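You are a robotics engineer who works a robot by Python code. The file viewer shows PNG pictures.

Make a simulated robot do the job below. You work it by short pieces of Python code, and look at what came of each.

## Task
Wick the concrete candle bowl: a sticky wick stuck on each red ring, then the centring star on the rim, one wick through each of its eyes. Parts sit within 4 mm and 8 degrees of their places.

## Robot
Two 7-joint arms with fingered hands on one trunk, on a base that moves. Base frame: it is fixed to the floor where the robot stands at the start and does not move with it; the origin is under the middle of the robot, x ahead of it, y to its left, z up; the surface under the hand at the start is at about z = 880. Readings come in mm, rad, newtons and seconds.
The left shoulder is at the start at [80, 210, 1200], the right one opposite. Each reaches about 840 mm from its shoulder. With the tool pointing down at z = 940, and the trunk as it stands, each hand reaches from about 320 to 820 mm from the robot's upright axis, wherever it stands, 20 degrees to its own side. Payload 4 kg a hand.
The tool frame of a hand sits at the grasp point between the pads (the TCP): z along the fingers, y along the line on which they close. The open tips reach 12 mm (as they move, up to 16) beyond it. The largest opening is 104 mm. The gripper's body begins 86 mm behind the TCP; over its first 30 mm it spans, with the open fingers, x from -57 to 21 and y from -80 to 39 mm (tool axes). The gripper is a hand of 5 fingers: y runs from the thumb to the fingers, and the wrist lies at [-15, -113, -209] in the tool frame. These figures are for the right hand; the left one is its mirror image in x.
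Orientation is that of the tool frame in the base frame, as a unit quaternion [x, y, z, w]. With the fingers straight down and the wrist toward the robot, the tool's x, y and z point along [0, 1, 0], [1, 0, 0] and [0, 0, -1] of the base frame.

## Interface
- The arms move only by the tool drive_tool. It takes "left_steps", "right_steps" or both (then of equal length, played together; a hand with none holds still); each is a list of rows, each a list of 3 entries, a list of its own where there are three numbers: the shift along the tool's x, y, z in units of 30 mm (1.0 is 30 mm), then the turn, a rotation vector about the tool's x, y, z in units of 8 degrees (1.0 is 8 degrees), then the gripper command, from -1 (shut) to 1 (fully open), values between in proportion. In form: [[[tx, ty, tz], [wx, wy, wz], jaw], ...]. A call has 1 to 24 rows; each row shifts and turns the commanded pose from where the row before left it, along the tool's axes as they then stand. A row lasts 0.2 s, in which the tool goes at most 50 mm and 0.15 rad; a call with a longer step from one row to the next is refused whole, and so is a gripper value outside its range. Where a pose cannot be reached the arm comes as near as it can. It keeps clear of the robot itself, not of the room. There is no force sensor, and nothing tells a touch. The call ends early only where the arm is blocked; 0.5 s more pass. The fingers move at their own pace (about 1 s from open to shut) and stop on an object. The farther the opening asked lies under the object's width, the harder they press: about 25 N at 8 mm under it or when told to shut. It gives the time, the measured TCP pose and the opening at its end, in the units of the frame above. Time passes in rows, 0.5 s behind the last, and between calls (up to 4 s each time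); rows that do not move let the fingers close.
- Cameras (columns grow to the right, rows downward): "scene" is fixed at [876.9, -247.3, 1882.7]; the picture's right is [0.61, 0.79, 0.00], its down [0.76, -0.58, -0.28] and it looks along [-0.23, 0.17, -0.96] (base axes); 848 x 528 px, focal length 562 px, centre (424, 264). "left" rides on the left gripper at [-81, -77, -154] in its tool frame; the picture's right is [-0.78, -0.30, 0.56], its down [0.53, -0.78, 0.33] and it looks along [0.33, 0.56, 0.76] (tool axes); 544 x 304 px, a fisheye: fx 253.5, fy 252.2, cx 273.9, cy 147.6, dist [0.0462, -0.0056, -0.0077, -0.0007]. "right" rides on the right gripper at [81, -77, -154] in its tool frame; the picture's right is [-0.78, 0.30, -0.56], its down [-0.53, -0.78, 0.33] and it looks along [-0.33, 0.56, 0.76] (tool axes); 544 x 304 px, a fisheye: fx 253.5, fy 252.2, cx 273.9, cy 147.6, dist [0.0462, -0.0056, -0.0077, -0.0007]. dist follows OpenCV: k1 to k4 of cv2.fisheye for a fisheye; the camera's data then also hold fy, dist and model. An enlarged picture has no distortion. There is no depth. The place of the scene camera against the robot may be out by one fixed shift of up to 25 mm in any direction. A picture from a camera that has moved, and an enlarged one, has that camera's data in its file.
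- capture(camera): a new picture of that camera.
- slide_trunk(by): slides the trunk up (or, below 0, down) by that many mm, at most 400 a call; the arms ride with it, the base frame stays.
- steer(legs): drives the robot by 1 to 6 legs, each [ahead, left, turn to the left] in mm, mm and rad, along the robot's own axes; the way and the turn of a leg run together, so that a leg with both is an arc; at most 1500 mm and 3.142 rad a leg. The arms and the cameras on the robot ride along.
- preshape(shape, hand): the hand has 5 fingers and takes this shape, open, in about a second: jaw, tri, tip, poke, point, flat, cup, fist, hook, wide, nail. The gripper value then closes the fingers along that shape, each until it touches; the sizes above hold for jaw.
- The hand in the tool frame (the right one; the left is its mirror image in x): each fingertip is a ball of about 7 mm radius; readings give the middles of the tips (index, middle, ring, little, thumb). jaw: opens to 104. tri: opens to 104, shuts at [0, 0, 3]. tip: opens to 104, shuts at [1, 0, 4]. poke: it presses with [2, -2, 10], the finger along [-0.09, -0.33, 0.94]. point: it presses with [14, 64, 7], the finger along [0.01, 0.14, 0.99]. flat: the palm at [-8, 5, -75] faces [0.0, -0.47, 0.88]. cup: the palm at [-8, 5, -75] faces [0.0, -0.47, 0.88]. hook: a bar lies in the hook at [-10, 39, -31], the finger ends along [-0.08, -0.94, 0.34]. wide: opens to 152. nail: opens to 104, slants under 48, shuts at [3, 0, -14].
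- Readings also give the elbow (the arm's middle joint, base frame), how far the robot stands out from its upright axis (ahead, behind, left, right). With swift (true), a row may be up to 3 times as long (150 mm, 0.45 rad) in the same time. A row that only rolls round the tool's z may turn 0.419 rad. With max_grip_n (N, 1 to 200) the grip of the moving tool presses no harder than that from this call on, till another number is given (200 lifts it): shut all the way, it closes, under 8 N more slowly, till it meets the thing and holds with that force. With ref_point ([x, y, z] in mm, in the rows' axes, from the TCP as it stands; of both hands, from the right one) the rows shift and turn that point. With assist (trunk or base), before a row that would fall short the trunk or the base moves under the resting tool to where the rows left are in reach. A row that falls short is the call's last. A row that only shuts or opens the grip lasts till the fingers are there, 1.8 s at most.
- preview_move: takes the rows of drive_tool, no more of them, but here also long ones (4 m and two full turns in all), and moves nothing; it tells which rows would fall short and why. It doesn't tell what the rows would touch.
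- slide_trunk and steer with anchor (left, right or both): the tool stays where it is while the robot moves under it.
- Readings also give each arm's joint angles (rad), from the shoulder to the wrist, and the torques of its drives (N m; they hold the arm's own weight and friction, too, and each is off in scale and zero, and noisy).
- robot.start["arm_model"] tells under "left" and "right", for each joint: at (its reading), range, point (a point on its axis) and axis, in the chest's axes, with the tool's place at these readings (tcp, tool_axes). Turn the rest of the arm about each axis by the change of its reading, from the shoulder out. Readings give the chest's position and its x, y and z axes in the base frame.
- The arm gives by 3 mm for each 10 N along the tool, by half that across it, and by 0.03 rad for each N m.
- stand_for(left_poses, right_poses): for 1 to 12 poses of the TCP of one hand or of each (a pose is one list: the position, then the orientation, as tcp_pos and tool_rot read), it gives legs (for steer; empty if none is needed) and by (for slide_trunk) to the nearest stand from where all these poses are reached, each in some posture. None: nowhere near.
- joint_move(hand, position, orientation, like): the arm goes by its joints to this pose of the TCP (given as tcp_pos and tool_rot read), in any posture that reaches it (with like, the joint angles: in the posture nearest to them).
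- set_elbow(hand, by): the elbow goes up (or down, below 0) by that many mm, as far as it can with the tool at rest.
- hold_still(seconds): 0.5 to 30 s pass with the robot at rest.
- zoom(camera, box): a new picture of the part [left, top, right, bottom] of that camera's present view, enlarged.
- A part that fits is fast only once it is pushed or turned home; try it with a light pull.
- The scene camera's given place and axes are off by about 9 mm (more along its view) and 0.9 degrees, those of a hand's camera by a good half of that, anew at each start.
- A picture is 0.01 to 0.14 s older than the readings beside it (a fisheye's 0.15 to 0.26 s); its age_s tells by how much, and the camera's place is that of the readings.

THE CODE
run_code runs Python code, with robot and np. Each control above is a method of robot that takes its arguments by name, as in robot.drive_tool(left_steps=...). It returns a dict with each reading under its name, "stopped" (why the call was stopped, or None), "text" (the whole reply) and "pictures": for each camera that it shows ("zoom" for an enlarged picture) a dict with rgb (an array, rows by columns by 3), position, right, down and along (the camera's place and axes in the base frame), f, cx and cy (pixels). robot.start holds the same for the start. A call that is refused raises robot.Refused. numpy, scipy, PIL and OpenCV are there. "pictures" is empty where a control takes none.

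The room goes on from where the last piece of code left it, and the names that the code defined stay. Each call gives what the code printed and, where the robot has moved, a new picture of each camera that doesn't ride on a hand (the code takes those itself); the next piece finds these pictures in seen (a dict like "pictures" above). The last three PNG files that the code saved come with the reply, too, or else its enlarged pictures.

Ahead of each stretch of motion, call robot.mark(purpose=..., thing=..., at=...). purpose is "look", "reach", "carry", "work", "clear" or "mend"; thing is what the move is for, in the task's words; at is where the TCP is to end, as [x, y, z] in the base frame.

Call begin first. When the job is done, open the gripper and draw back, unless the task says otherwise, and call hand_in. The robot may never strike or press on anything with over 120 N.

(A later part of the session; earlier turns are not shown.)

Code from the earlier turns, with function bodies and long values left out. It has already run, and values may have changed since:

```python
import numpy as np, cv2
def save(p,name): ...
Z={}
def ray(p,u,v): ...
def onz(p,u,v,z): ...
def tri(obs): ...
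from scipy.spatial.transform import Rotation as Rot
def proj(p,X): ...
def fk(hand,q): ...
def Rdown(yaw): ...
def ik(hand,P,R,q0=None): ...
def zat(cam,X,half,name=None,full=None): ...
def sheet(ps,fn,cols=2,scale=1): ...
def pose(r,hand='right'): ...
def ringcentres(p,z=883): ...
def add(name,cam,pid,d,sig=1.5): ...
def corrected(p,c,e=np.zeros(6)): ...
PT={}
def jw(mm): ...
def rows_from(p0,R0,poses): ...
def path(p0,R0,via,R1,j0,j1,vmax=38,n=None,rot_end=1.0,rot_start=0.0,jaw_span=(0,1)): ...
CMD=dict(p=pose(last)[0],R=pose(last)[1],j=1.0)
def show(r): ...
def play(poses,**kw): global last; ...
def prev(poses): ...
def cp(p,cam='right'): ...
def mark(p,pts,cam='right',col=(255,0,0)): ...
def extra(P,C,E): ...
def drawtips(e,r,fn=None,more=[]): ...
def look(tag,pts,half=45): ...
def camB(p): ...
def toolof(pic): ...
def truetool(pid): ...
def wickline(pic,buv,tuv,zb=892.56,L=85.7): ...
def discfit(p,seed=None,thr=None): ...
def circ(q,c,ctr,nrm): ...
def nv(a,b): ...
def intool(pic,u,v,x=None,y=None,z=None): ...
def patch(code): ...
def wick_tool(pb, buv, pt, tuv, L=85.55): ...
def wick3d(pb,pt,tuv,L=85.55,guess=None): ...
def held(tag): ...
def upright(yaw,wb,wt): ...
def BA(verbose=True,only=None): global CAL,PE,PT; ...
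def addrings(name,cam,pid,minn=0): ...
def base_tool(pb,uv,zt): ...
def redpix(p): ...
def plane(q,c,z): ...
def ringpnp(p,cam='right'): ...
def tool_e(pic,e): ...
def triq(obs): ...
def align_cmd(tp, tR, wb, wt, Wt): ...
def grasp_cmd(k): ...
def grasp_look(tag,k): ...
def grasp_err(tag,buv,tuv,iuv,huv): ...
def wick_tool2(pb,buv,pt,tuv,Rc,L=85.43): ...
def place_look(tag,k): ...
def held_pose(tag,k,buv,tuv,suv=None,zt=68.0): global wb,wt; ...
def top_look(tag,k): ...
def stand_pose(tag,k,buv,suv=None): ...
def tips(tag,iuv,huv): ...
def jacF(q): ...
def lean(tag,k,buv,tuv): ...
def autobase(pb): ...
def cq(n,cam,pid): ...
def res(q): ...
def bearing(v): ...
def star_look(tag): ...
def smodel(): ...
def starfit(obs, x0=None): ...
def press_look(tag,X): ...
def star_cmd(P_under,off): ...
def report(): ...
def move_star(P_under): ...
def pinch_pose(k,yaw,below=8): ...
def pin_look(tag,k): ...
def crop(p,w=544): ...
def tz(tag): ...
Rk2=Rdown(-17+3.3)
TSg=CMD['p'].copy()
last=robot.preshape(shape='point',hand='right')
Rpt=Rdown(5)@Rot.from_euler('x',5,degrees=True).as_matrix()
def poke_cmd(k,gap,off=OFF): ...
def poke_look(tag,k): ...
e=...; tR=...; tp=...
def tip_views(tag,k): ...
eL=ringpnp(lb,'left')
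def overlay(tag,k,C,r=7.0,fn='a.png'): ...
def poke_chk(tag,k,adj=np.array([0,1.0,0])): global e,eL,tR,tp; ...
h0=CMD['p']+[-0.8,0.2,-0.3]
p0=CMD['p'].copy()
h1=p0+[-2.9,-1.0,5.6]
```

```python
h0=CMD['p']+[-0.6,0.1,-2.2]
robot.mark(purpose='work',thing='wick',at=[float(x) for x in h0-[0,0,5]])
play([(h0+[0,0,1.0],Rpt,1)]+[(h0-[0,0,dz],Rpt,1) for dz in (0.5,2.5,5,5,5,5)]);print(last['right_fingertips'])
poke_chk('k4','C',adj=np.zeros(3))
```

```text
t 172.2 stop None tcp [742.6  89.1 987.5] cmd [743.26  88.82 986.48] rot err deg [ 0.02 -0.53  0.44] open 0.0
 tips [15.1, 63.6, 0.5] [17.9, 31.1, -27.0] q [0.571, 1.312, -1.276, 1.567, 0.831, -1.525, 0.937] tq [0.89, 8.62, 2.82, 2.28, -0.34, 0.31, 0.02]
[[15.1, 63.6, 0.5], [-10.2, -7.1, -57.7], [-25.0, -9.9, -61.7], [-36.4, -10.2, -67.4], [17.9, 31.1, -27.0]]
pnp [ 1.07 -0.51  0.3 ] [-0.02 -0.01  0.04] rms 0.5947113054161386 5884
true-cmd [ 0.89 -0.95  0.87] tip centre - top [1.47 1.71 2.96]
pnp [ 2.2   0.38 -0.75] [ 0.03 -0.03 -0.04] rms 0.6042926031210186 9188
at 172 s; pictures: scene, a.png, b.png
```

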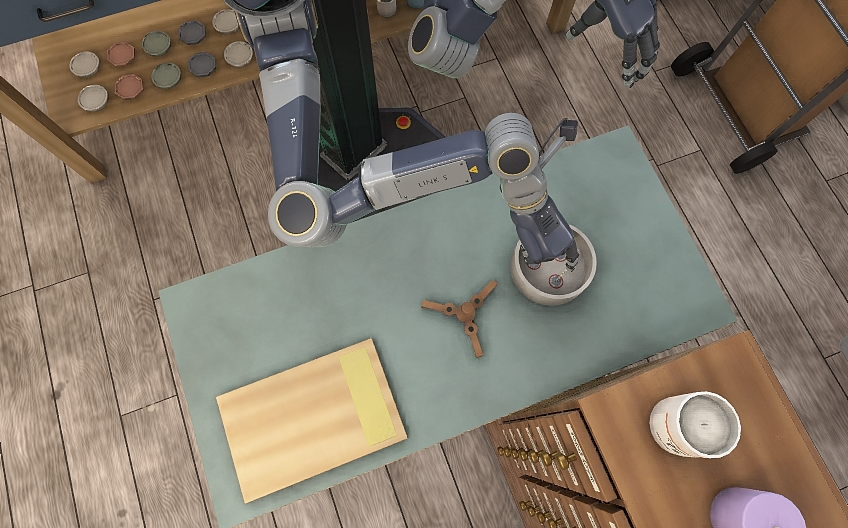

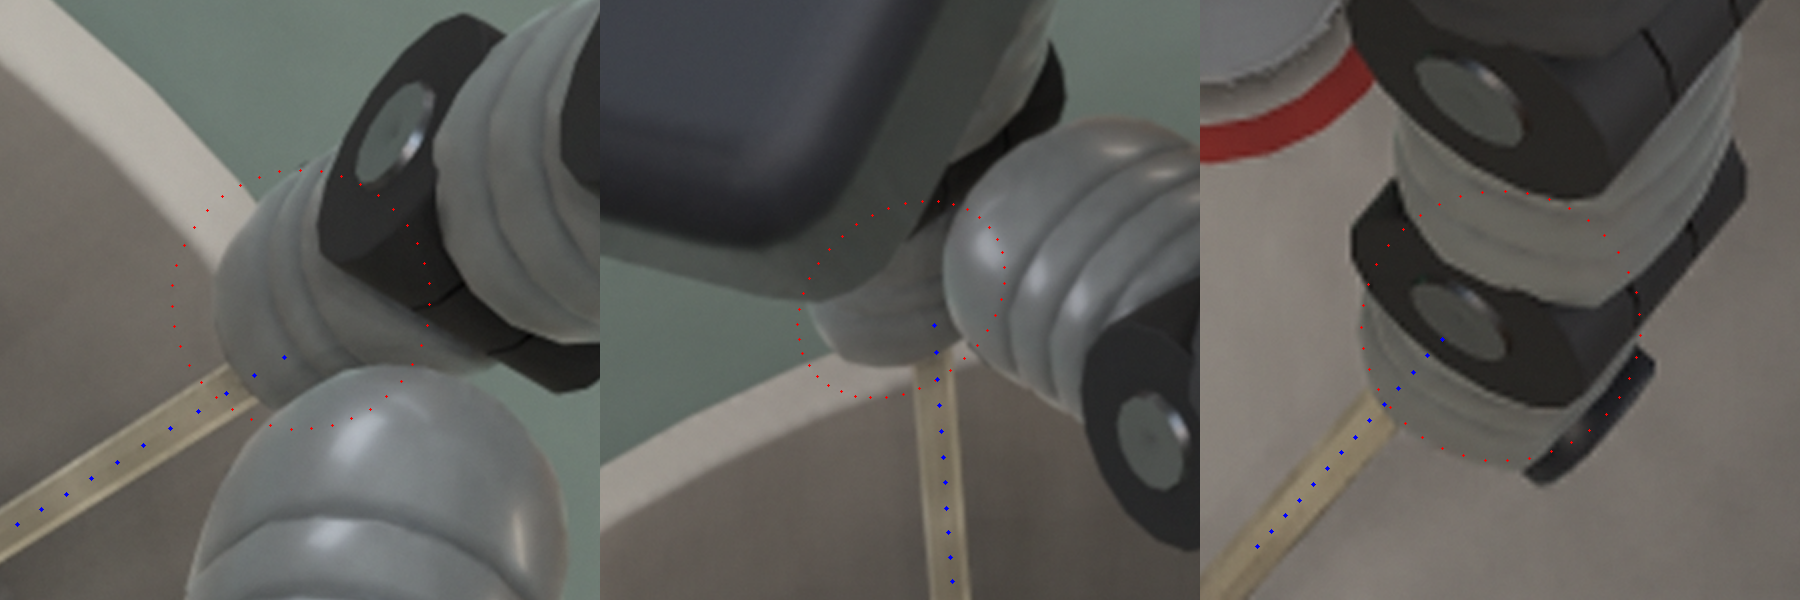

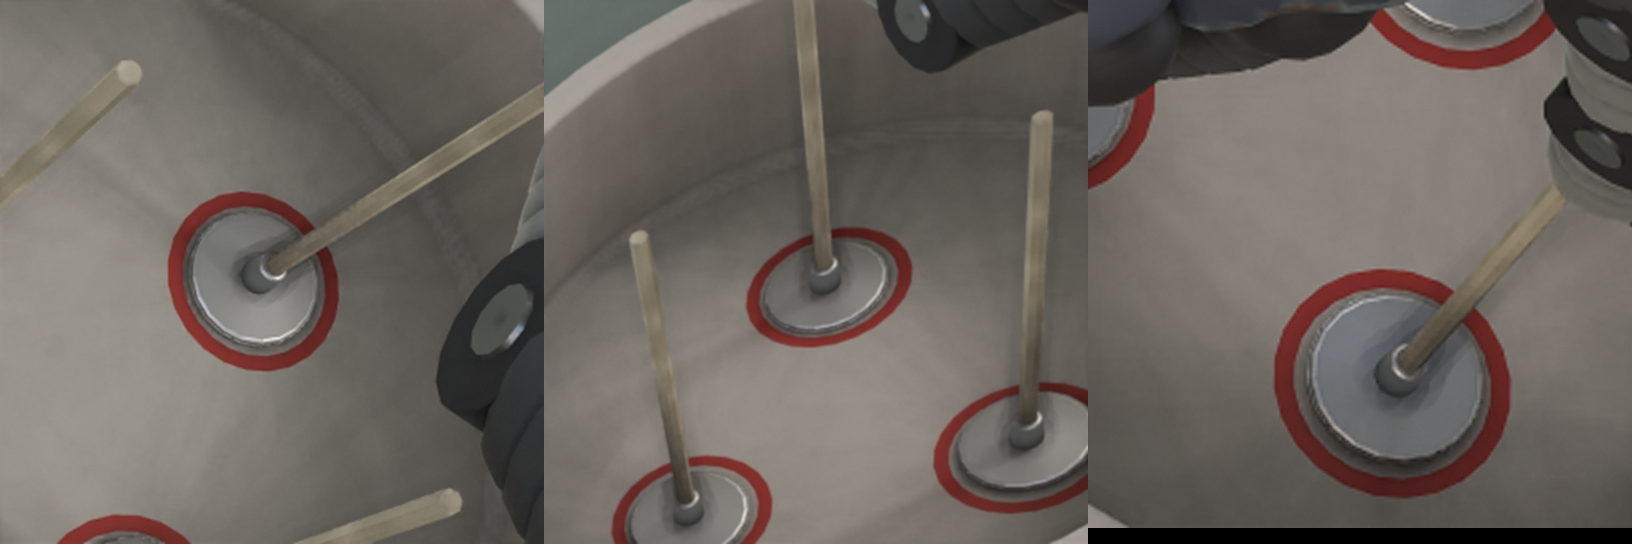

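```python
am=robot.start['arm_model']['right'];print(am if len(str(am))<2500 else list(am.keys()))
print(last['chest position'],last['chest axes'])
```

```text
{'at': [0.97075, 1.50971, -0.52726, 1.59366, 1.13795, -2.01411, 0.29095], 'range': [[-1.8675, 1.8675], [-1.15192, 2.16421], [-2.56563, 2.56563], [0.03491, 2.56563], [-2.86234, 2.86234], [-2.00713, 2.00713], [-3.00197, 3.00197]], 'point': [[76.9, -208.1, 70.6], [77.0, -208.2, 0.6], [127.8, -282.3, -4.6], [237.3, -460.2, -34.2], [267.1, -418.8, 49.6], [354.8, -365.6, 225.9], [397.1, -365.7, 170.2]], 'axis': [[0.0025, -0.0015, -1.0], [-0.8253, -0.5647, -0.0012], [0.5638, -0.8238, -0.0584], [-0.6971, -0.5126, 0.5012], [0.4298, 0.2607, 0.8645], [0.2285, -0.9577, 0.1752], [0.6047, -0.0014, -0.7964]], 'slides': [False, False, False, False, False, False, False], 'tcp': [469.0, -351.0, 17.1], 'tool_axes': [[0.0, 1.0, -0.0018], [1.0, 0.0, 0.0036], [0.0036, -0.0018, -1.0]]}
[162.6, 125.0, 1198.4] [[0.9857, 0.1684, -0.0024], [-0.1684, 0.9857, 0.0009], [0.0025, -0.0004, 1.0]]
at 172 s; pictures: none, as the robot has not moved
```

```python
def jac(q,ptool):
    Rm=np.eye(3);t=np.zeros(3);A=[];Pn=[]
    for i in range(7):
        a=Rm@np.array(am['axis'][i]);p=Rm@np.array(am['point'][i])+t;A.append(a);Pn.append(p)
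        Ri=Rot.from_rotvec(a*(q[i]-am['at'][i])).as_matrix();Rm=Ri@Rm;t=Ri@(t-p)+p
    T=Rm@np.array(am['tcp'])+t;RT=Rm@np.array(am['tool_axes']).T;X=T+RT@np.array(ptool)
    C=np.array(last['chest axes']).T
    return C@np.array([np.cross(a,X-p) for a,p in zip(A,Pn)]).T/1000, C@T+last['chest position']
J,T=jac(last['right_joint angles'],[14,63,7]);print(T,J)
free=np.mean([[0.79,10.03,3.22,1.97,-0.57,0.62,0.04],[0.37,10.1,3.33,2.01,-0.63,0.6,0.11],[0.29,10.06,3.47,2.21,-0.58,0.68,0.05],[0.63,10.02,3.2,1.58,-0.61,0.64,0.08]],0)
sig=np.array([.25,.3,.2,.25,.03,.03,.03])
def force(tq,J,free):
    d=(np.array(tq)-free);Jz=-J[2];fz=(Jz/sig)@(d/sig)/((Jz/sig)@(Jz/sig))
    f=np.linalg.lstsq(-J.T/sig[:,None],d/sig,rcond=None)[0];print('Fz only',round(fz,1),'F',f,'per joint',d/Jz)
force(last['right_joint torques'],J,free)
J2,_=jac([0.553,1.272,-1.253,1.454,0.887,-1.276,0.574],[0,0,0]);force([1.01,9.66,2.7,1.69,-0.44,0.66,0.08],J2,np.array([0.36,10.7,3.6,2.3,-0.5,0.88,0.07]))
```

```text
[742.86  88.76 988.07] [[ 0.18  0.2   0.13 -0.23 -0.21  0.1   0.03]
 [-0.53 -0.09  0.06  0.27  0.15  0.24 -0.01]
 [ 0.    0.42  0.36  0.13 -0.11  0.11  0.02]]
Fz only 2.5 F [0.81 0.39 1.36] per joint [-1089.6      3.42     1.36    -2.54     2.28     2.85     3.2 ]
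Fz only 2.2 F [-0.48 -0.06  2.77] per joint [-1999.7      2.63     2.61     4.35     1.33     2.11    -1.06]
at 172 s; pictures: none, as the robot has not moved
```

```python
p0=CMD['p'].copy();tg=p0+[-0.5,-0.5,-6]
robot.mark(purpose='work',thing='wick',at=[float(x) for x in tg])
play([(p0+(tg-p0)*f,Rpt,1) for f in (.33,.66,1,1,1,1)]);print(last['right_fingertips'])
force(last['right_joint torques'],J,free)
poke_chk('k5','C',adj=np.zeros(3))
```

```text
t 173.5 stop None tcp [742.4  88.  980.2] cmd [742.76  88.32 980.48] rot err deg [-0.07 -0.3   0.44] open 0.0
 tips [14.3, 63.3, 0.3] [17.9, 31.1, -27.0] q [0.572, 1.299, -1.285, 1.567, 0.822, -1.52, 0.937] tq [0.38, 10.07, 3.11, 1.85, -0.58, 0.63, -0.01]
[[14.3, 63.3, 0.3], [-10.2, -7.1, -57.7], [-25.0, -9.9, -61.7], [-36.4, -10.2, -67.4], [17.9, 31.1, -27.0]]
Fz only 0.2 F [-0.17 -0.1   0.42] per joint [412.28  -0.04   0.55   0.7    0.15   0.04   5.13]
pnp [0.86 0.15 0.01] [-0.01 -0.01  0.03] rms 0.5917162161418538 6105
true-cmd [ 0.41 -1.02 -0.14] tip centre - top [ 0.25  0.34 -4.22]
pnp [ 1.83  0.49 -0.62] [ 0.03 -0.02 -0.04] rms 0.6052627799044344 9222
at 174 s; pictures: scene, a.png, b.png
```

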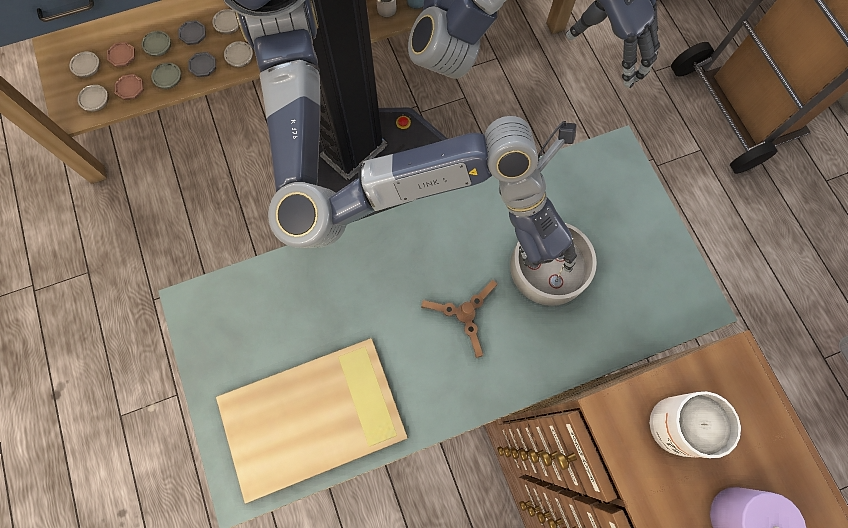

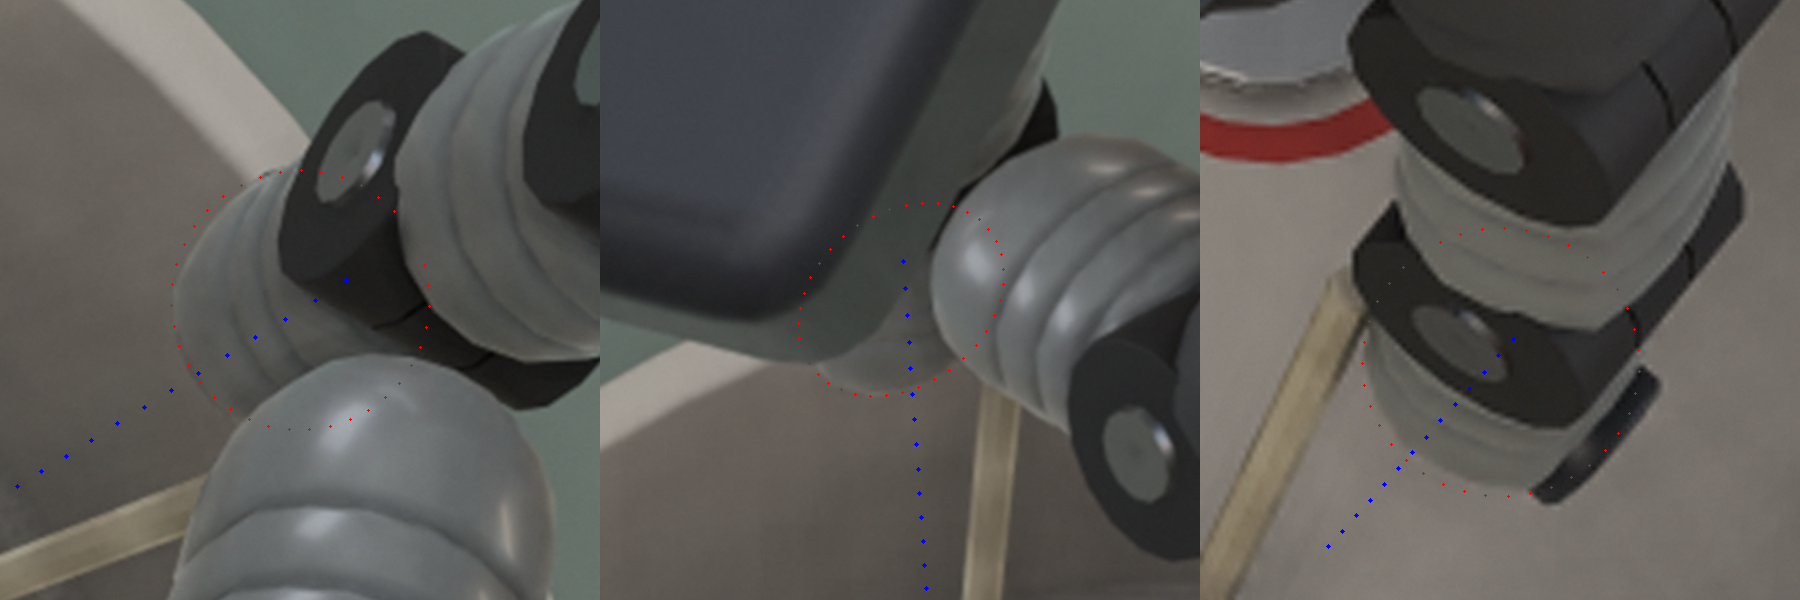

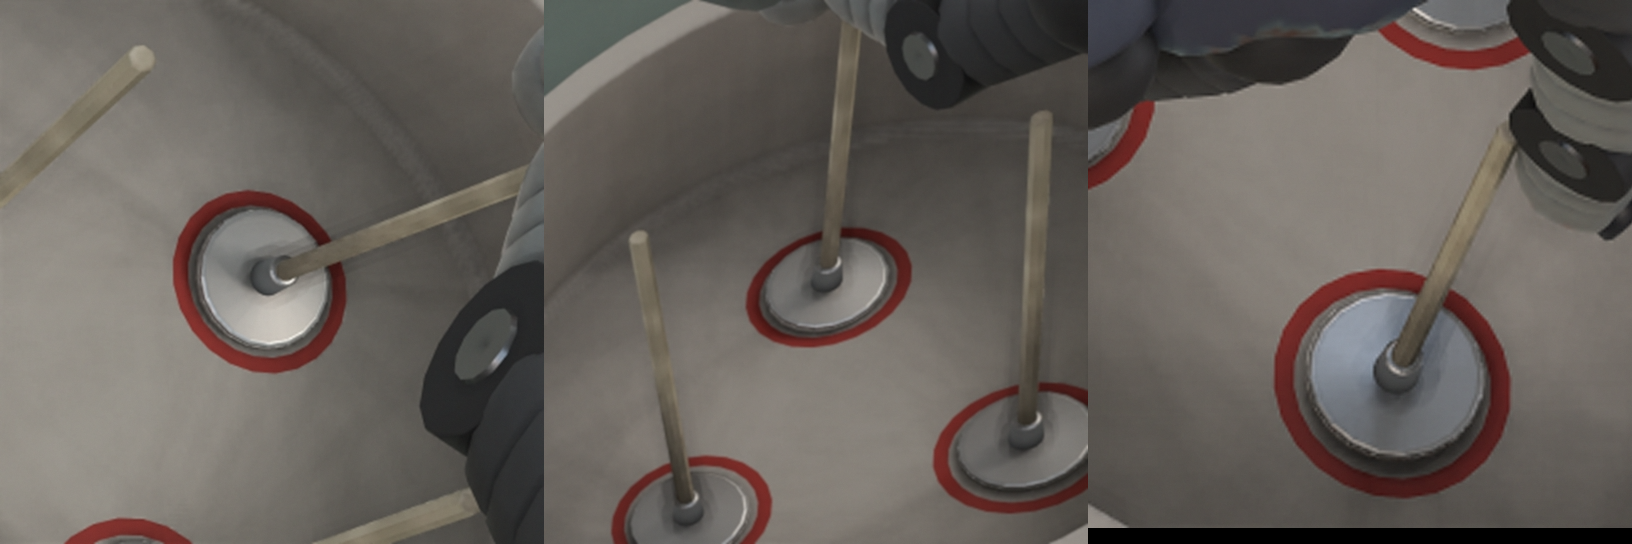

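```python
p0=CMD['p'].copy();u=np.array([.85,.5,0])
mid=np.array([752,-32,1002.])
robot.mark(purpose='mend',thing='wick',at=[float(x) for x in p0+9*u+[0,0,16]])
play([(p0+3*u+[0,0,1],Rpt,1),(p0+6*u+[0,0,3],Rpt,1),(p0+8.5*u+[0,0,7],Rpt,1),(p0+9*u+[0,0,16],Rpt,1)])
robot.mark(purpose='reach',thing='centring star',at=[float(x) for x in TSg])
play(path(CMD['p'],Rpt,[CMD['p']+[0,-10,12],[752,30,1012],mid],Rk2,1,1,vmax=36,rot_start=.2))
last=robot.preshape(shape='tri',hand='right');CMD['j']=1.0
ps=path(CMD['p'],Rk2,[TSg+[0,2,36],TSg+[0,0,18],TSg+[0,0,0.6]],Rk2,1,jw(28),n=7,jaw_span=(0,.55))
play(ps+[ps[-1]]*2,max_grip_n=25);print(last['right_fingertips'])
F=robot.capture(camera='right')['pictures']['right'];p,R=toolof(F)
a=zat('right',p+R@np.array([1,0,28.]),60,'t2s',F);sheet([Z['t1s'],a],'a.png',2,1.5)
s=zat('scene',[776,117,915],42,'t2sc');sheet([s],'c.png',1,1.5)
```

```text
t 174.8 stop None tcp [750.7  92.7 995.7] cmd [750.41  92.82 996.48] rot err deg [-0.   -0.21  0.28] open 0.0
 tips [14.3, 63.3, 0.3] [17.9, 31.1, -27.0] q [0.541, 1.333, -1.251, 1.525, 0.845, -1.538, 0.918] tq [0.44, 10.3, 3.47, 1.94, -0.55, 0.59, 0.04]
t 176.3 stop None tcp [ 753.7  -32.7 1002.5] cmd [ 752.  -32. 1002.] rot err deg [-0.04 -0.32  0.05] open 0.0
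 tips [14.3, 63.3, 0.3] [17.9, 31.1, -27.0] q [0.836, 1.3, -1.267, 1.698, 0.728, -1.611, 1.075] tq [0.47, 9.55, 2.72, 2.15, -0.82, 0.48, 0.02]
t 179.7 stop None tcp [753.5 -60.9 934.1] cmd [752.  -60.  934.1] rot err deg [-0.11 -0.23  0.14] open 27.1
 tips [9.3, 21.2, 5.0] [0.3, -22.8, 2.0] q [0.955, 1.148, -1.391, 1.689, 0.599, -1.449, 1.033] tq [0.77, 9.06, 3.29, 2.63, -0.71, 0.54, 0.08]
[[9.3, 21.2, 5.0], [-8.3, 20.3, 2.8], [-25.4, -6.7, -55.4], [-36.3, -7.5, -62.1], [0.3, -22.8, 2.0]]
at 180 s; pictures: scene, a.png, c.png
```

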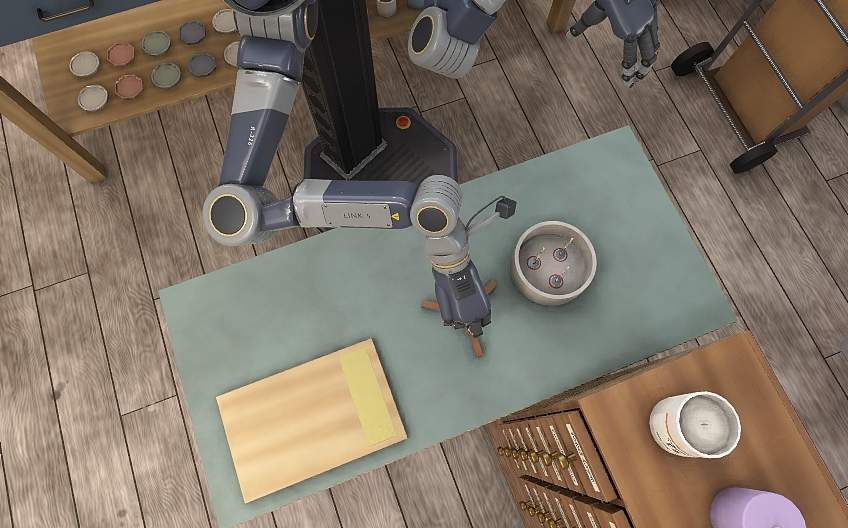

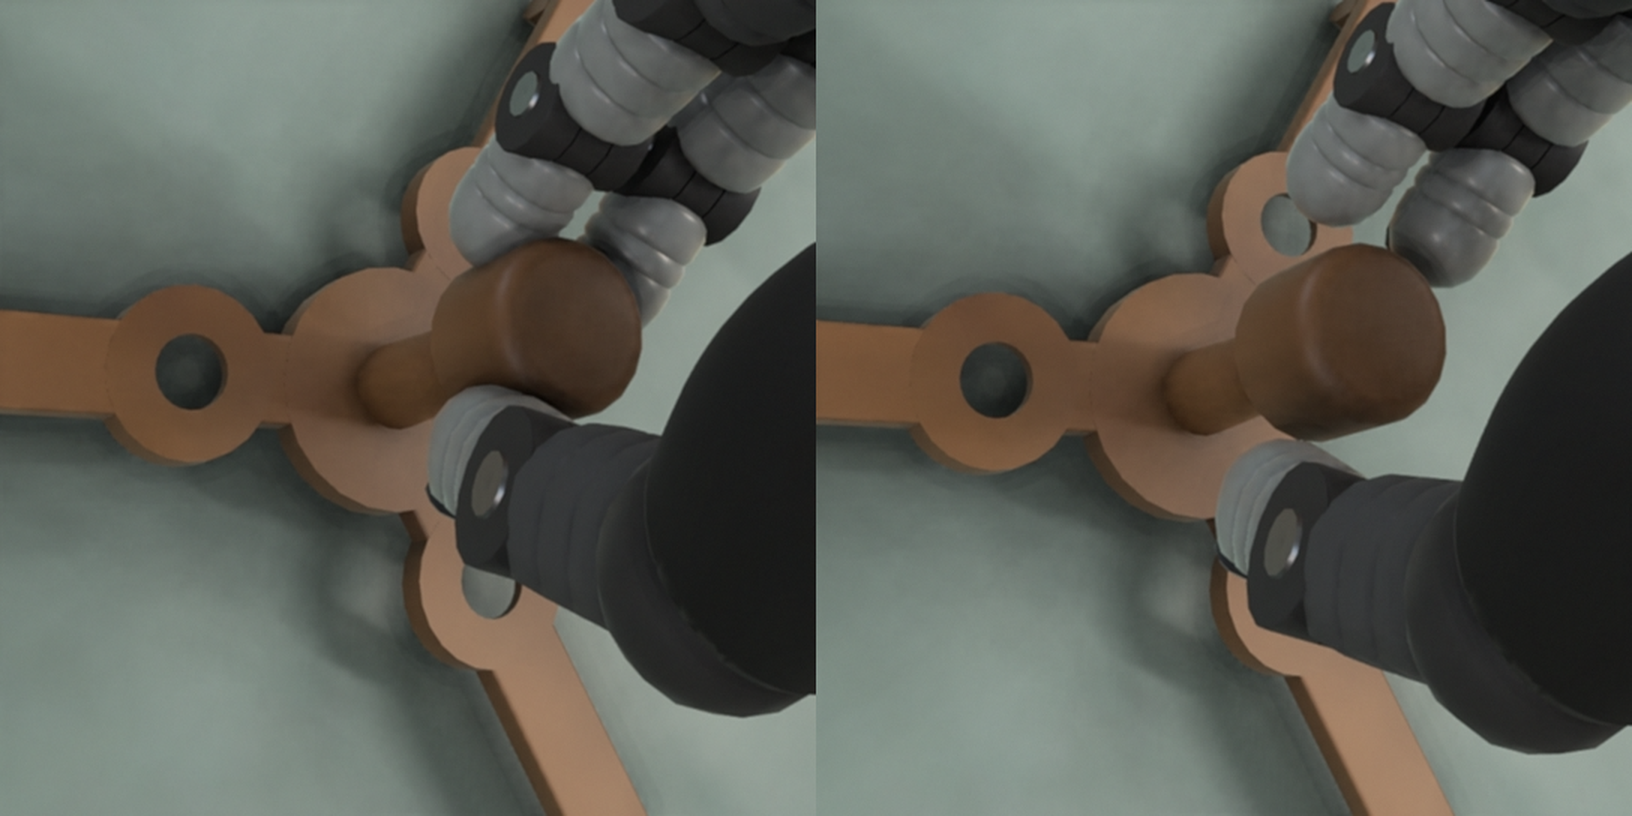

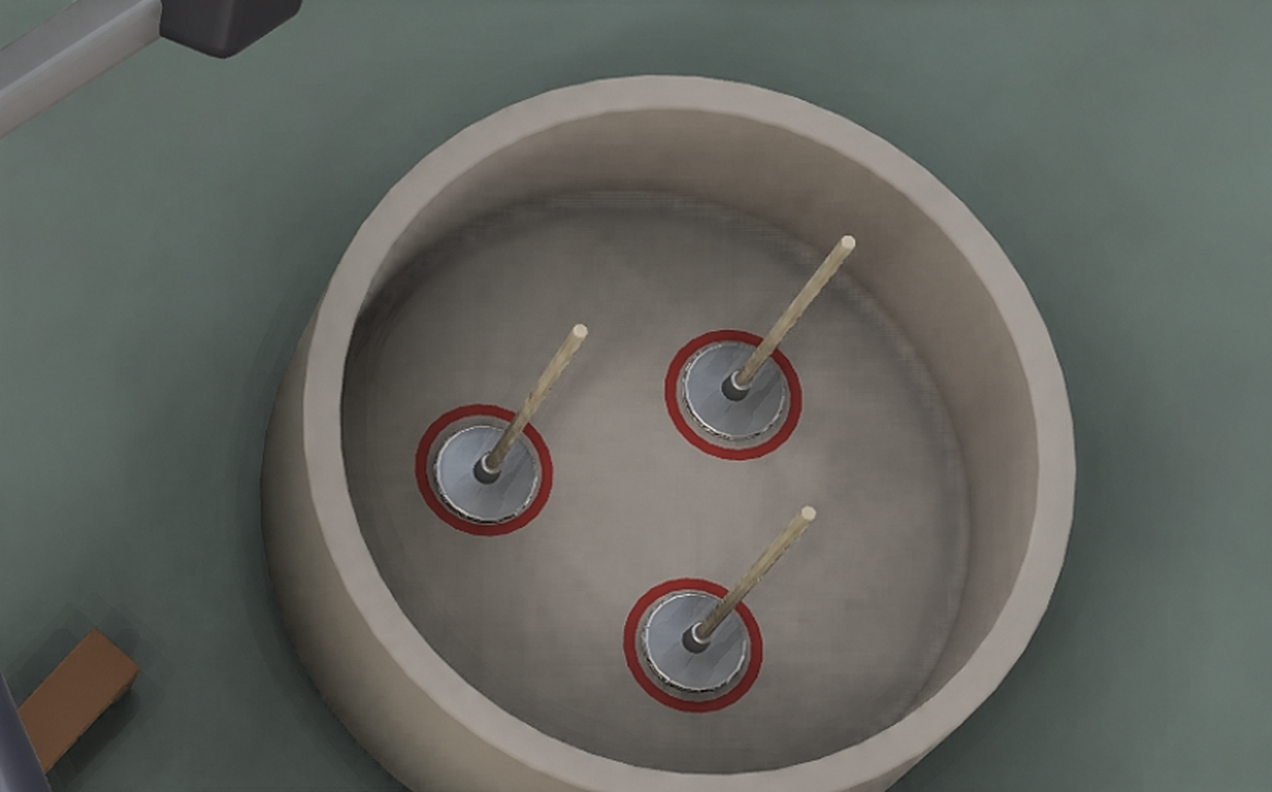

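```python
P=CMD['p']+[-0.4,0,0]
robot.mark(purpose='reach',thing='centring star',at=[float(x) for x in P])
play([(P,Rk2,-1)]*3,max_grip_n=25);print(last['right_fingertips'])
hC=np.r_[PT['wC'][:2]-[1.1,-0.6],1022.9]
robot.mark(purpose='carry',thing='centring star',at=[float(x) for x in hC+[0,0,3]])
ps=path(CMD['p'],Rk2,[P+[0,0,25],P+[3,5,75],[768,-20,1040],[790,50,1046],hC+[-2,-10,18],hC+[0,0,3]],Rk2,-1,-1,vmax=34)
for P_,_,_ in ps: print(P_,'feet',round(P_[2]-54.5,1))
pv=prev(ps)
if 'every row' in pv['text']:
    play(ps+[ps[-1]]*3);print(last['right_fingertips']);freeq=[last['right_joint torques']]
    e,tp,tR=press_look('h0',PT['rC']+[-15,0,55]);sheet([Z['g4s'],Z['h0s']],'a.png',2,1.5);sheet([Z['h0w']],'c.png',1,2)
```

```text
t 181.2 stop None tcp [753.  -60.5 934.4] cmd [751.6 -60.  934.1] rot err deg [-0.2  -0.3   0.14] open 13.2
 tips [10.1, 14.9, 4.6] [0.0, -11.9, 2.4] q [0.953, 1.148, -1.393, 1.693, 0.597, -1.45, 1.037] tq [0.34, 8.71, 3.28, 2.49, -0.57, 0.56, 0.09]
[[10.1, 14.9, 4.6], [-7.2, 14.5, 2.7], [-25.4, -7.1, -61.1], [-36.1, -7.7, -67.4], [0.0, -11.9, 2.4]]
[751.6  -60.   940.56] feet 886.1
[751.6  -60.   958.66] feet 904.2
[752.63 -58.37 987.77] feet 933.3
[ 756.51  -50.67 1018.18] feet 963.7
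[ 765.4   -27.26 1037.59] feet 983.1
[ 775.64    2.41 1043.29] feet 988.8
[ 785.17   32.87 1045.63] feet 991.1
[ 793.51   63.75 1045.62] feet 991.1
[ 800.03   91.99 1042.35] feet 987.8
[ 802.76  105.04 1031.78] feet 977.3
[ 803.25  107.68 1025.9 ] feet 971.4
11 every row is in reach
right fingertips at the last pose, as now bent (base frame): [[821.0, 114.0, 1021.0], [817.0, 96.0, 1022.0], [791.0, 85.0, 1086.0], [787.0, 74.0, 1092.0], [792.0, 110.0, 1023.0]]
t 184.2 stop None tcp [ 804.4  107.7 1025.4] cmd [ 803.25  107.68 1025.9 ] rot err deg [-0.2  -0.3   0.14] open 13.1
 tips [10.2, 13.8, 4.2] [0.0, -11.9, 2.4] q [0.349, 1.429, -1.246, 1.286, 0.712, -1.618, 1.187] tq [0.85, 11.64, 3.15, 1.91, -0.77, 0.48, 0.07]
[[10.2, 13.8, 4.2], [-9.7, 15.4, 2.9], [-25.8, -4.7, -64.9], [-37.3, -5.5, -72.2], [0.0, -11.9, 2.4]]
pnp [ 1.17 -0.49 -0.34] [-0.01 -0.01  0.02] rms 0.5844368739812845 4986
true tcp [ 804.7   106.62 1025.61] true-cmd [ 1.45 -1.06 -0.29]
at 184 s; pictures: scene, b.png, a.png, c.png
```

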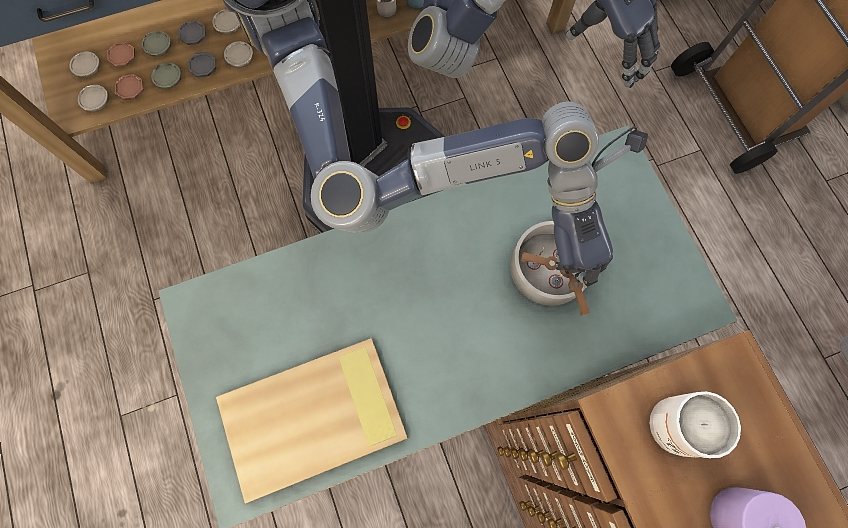

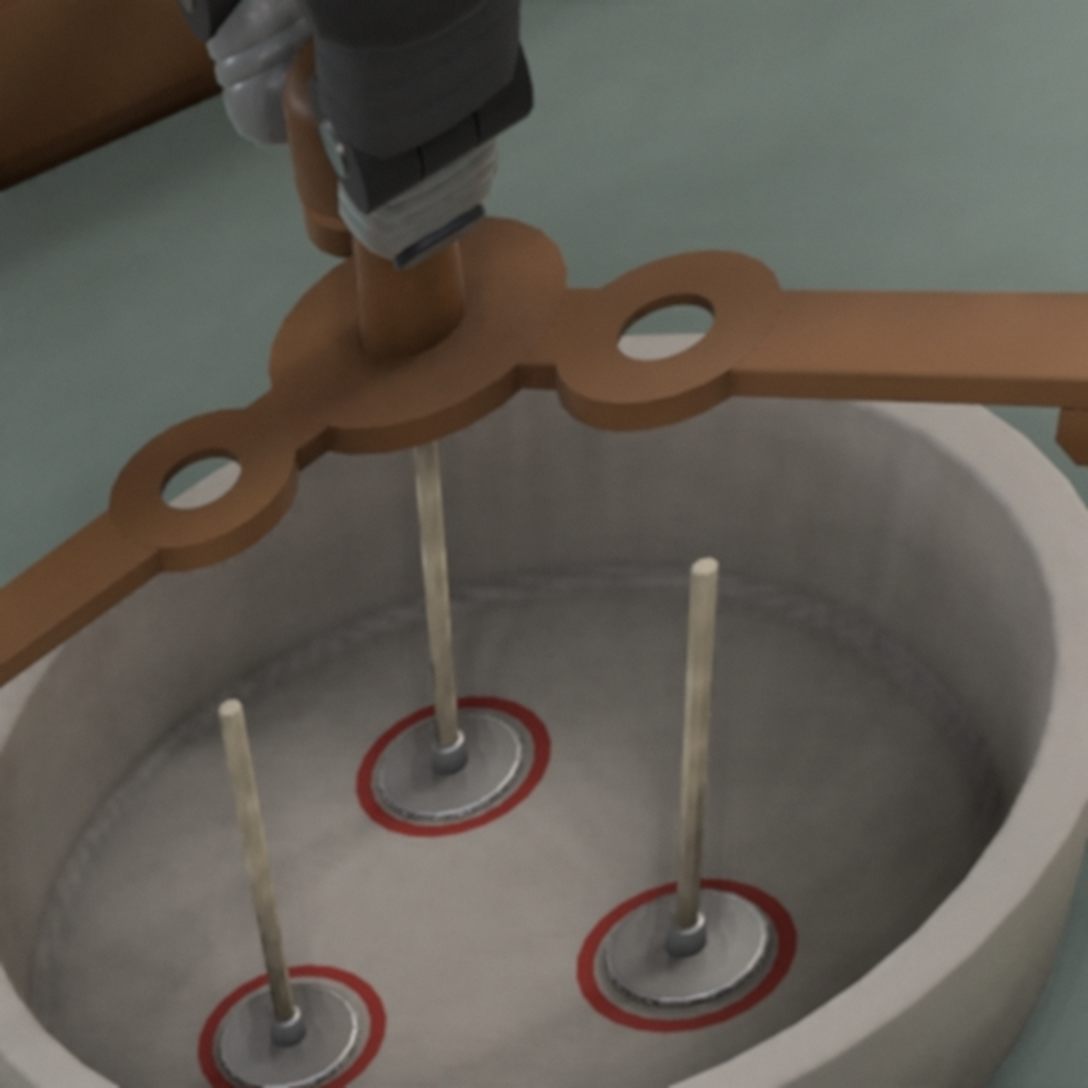

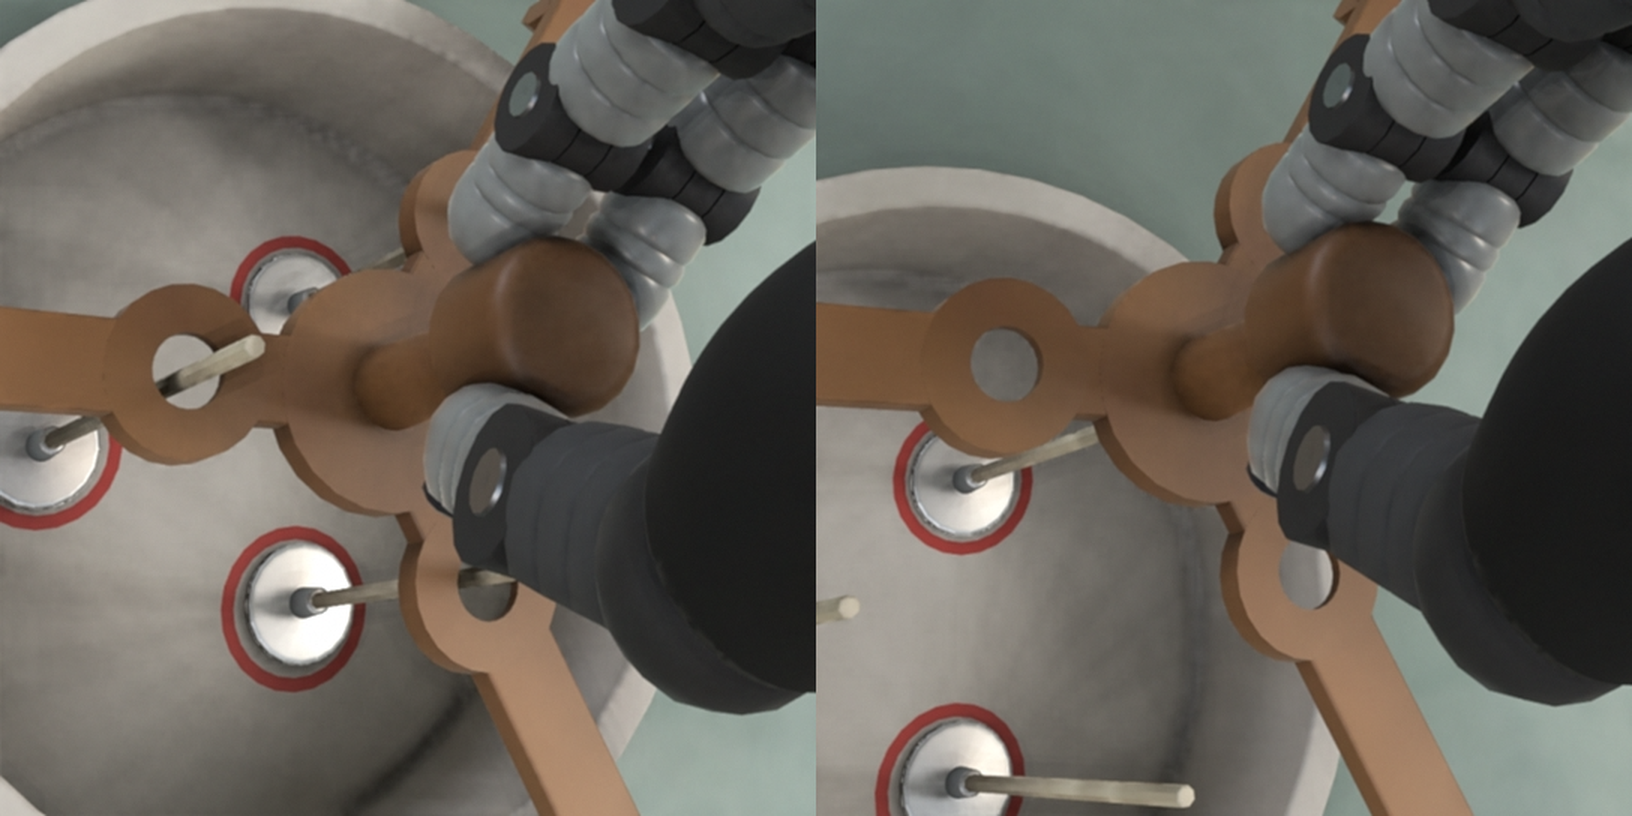

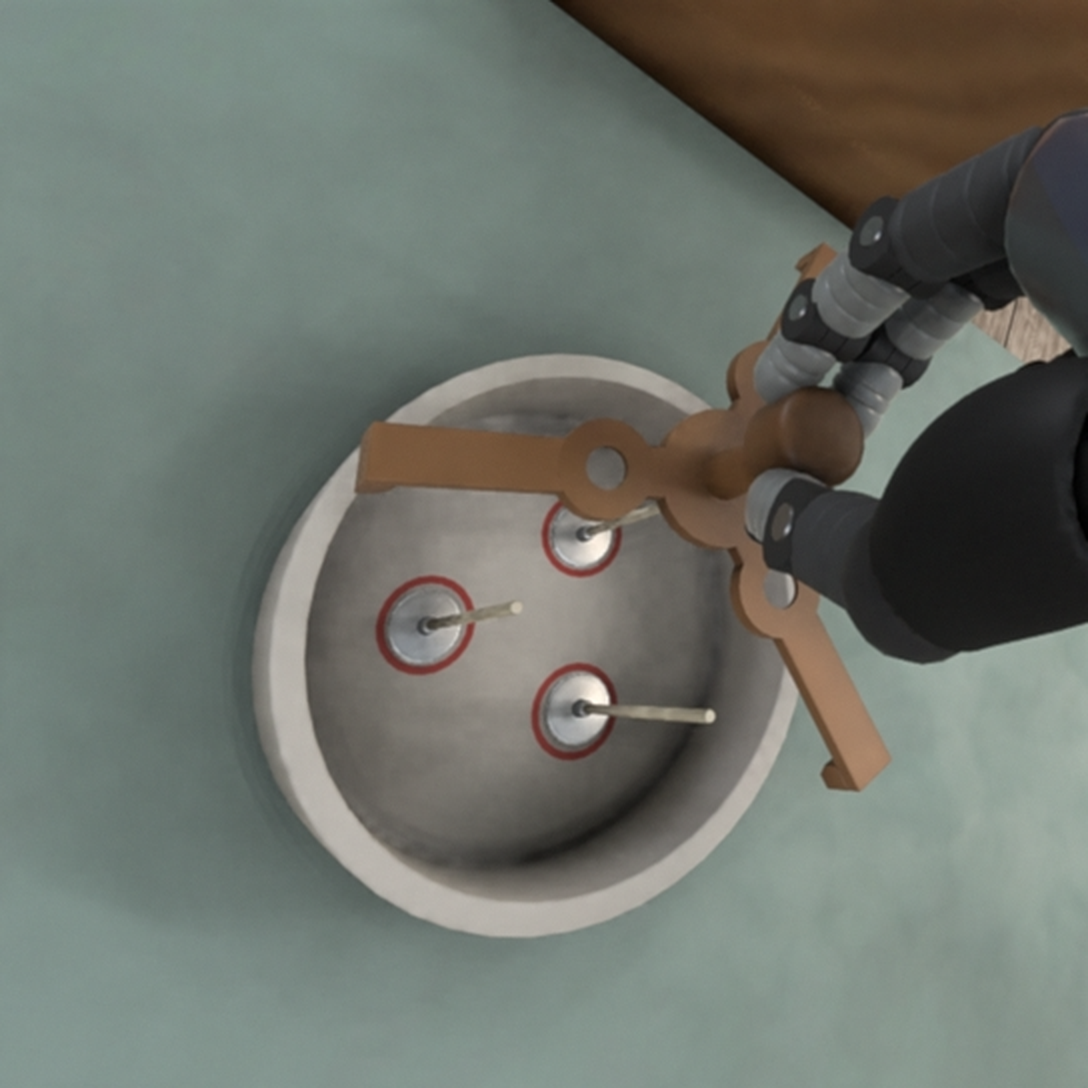

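```python
hC=np.array([CMD['p'][0]-2.6,CMD['p'][1]+0.2,1022.9])
robot.mark(purpose='work',thing='wick',at=[float(x) for x in hC-[0,0,9]])
play([(hC+[0.5,0,1.8],Rk2,-1)]+[(hC-[0,0,dz],Rk2,-1) for dz in (-0.3,2.5,6,9,9,9,9)]);print(last['right_fingertips'])
Jh,_=jac(last['right_joint angles'],[0,2,43]);fh=np.array(freeq[0]);force(last['right_joint torques'],Jh,fh)
e,tp,tR=press_look('h1',PT['rC']+[-15,0,55]);sheet([Z['h0s'],Z['h1s']],'a.png',2,1.5);sheet([Z['h0L'],Z['h1L']],'b.png',2,1.5)
```

```text
t 185.8 stop None tcp [ 802.1  107.5 1020.9] cmd [ 800.65  107.88 1013.9 ] rot err deg [-0.01 -0.73  0.05] open 13.2
 tips [10.2, 13.8, 4.2] [1.6, -12.1, 2.1] q [0.354, 1.412, -1.251, 1.3, 0.693, -1.613, 1.199] tq [0.37, 6.97, 0.77, 0.8, 0.18, -0.08, -0.05]
[[10.2, 13.8, 4.2], [-8.7, 14.0, 3.6], [-25.8, -4.7, -64.9], [-37.3, -5.5, -72.2], [1.6, -12.1, 2.1]]
Fz only 9.2 F [0.11 0.2  9.05] per joint [727.16   9.53   8.96  10.68   8.86  10.26  12.99]
pnp [-0.08 -1.18  0.31] [-0.02 -0.    0.03] rms 0.5890732424722035 5211
true tcp [ 801.87  106.93 1020.32] true-cmd [ 1.22 -0.95  6.42]
at 186 s; pictures: scene, a.png, b.png
```

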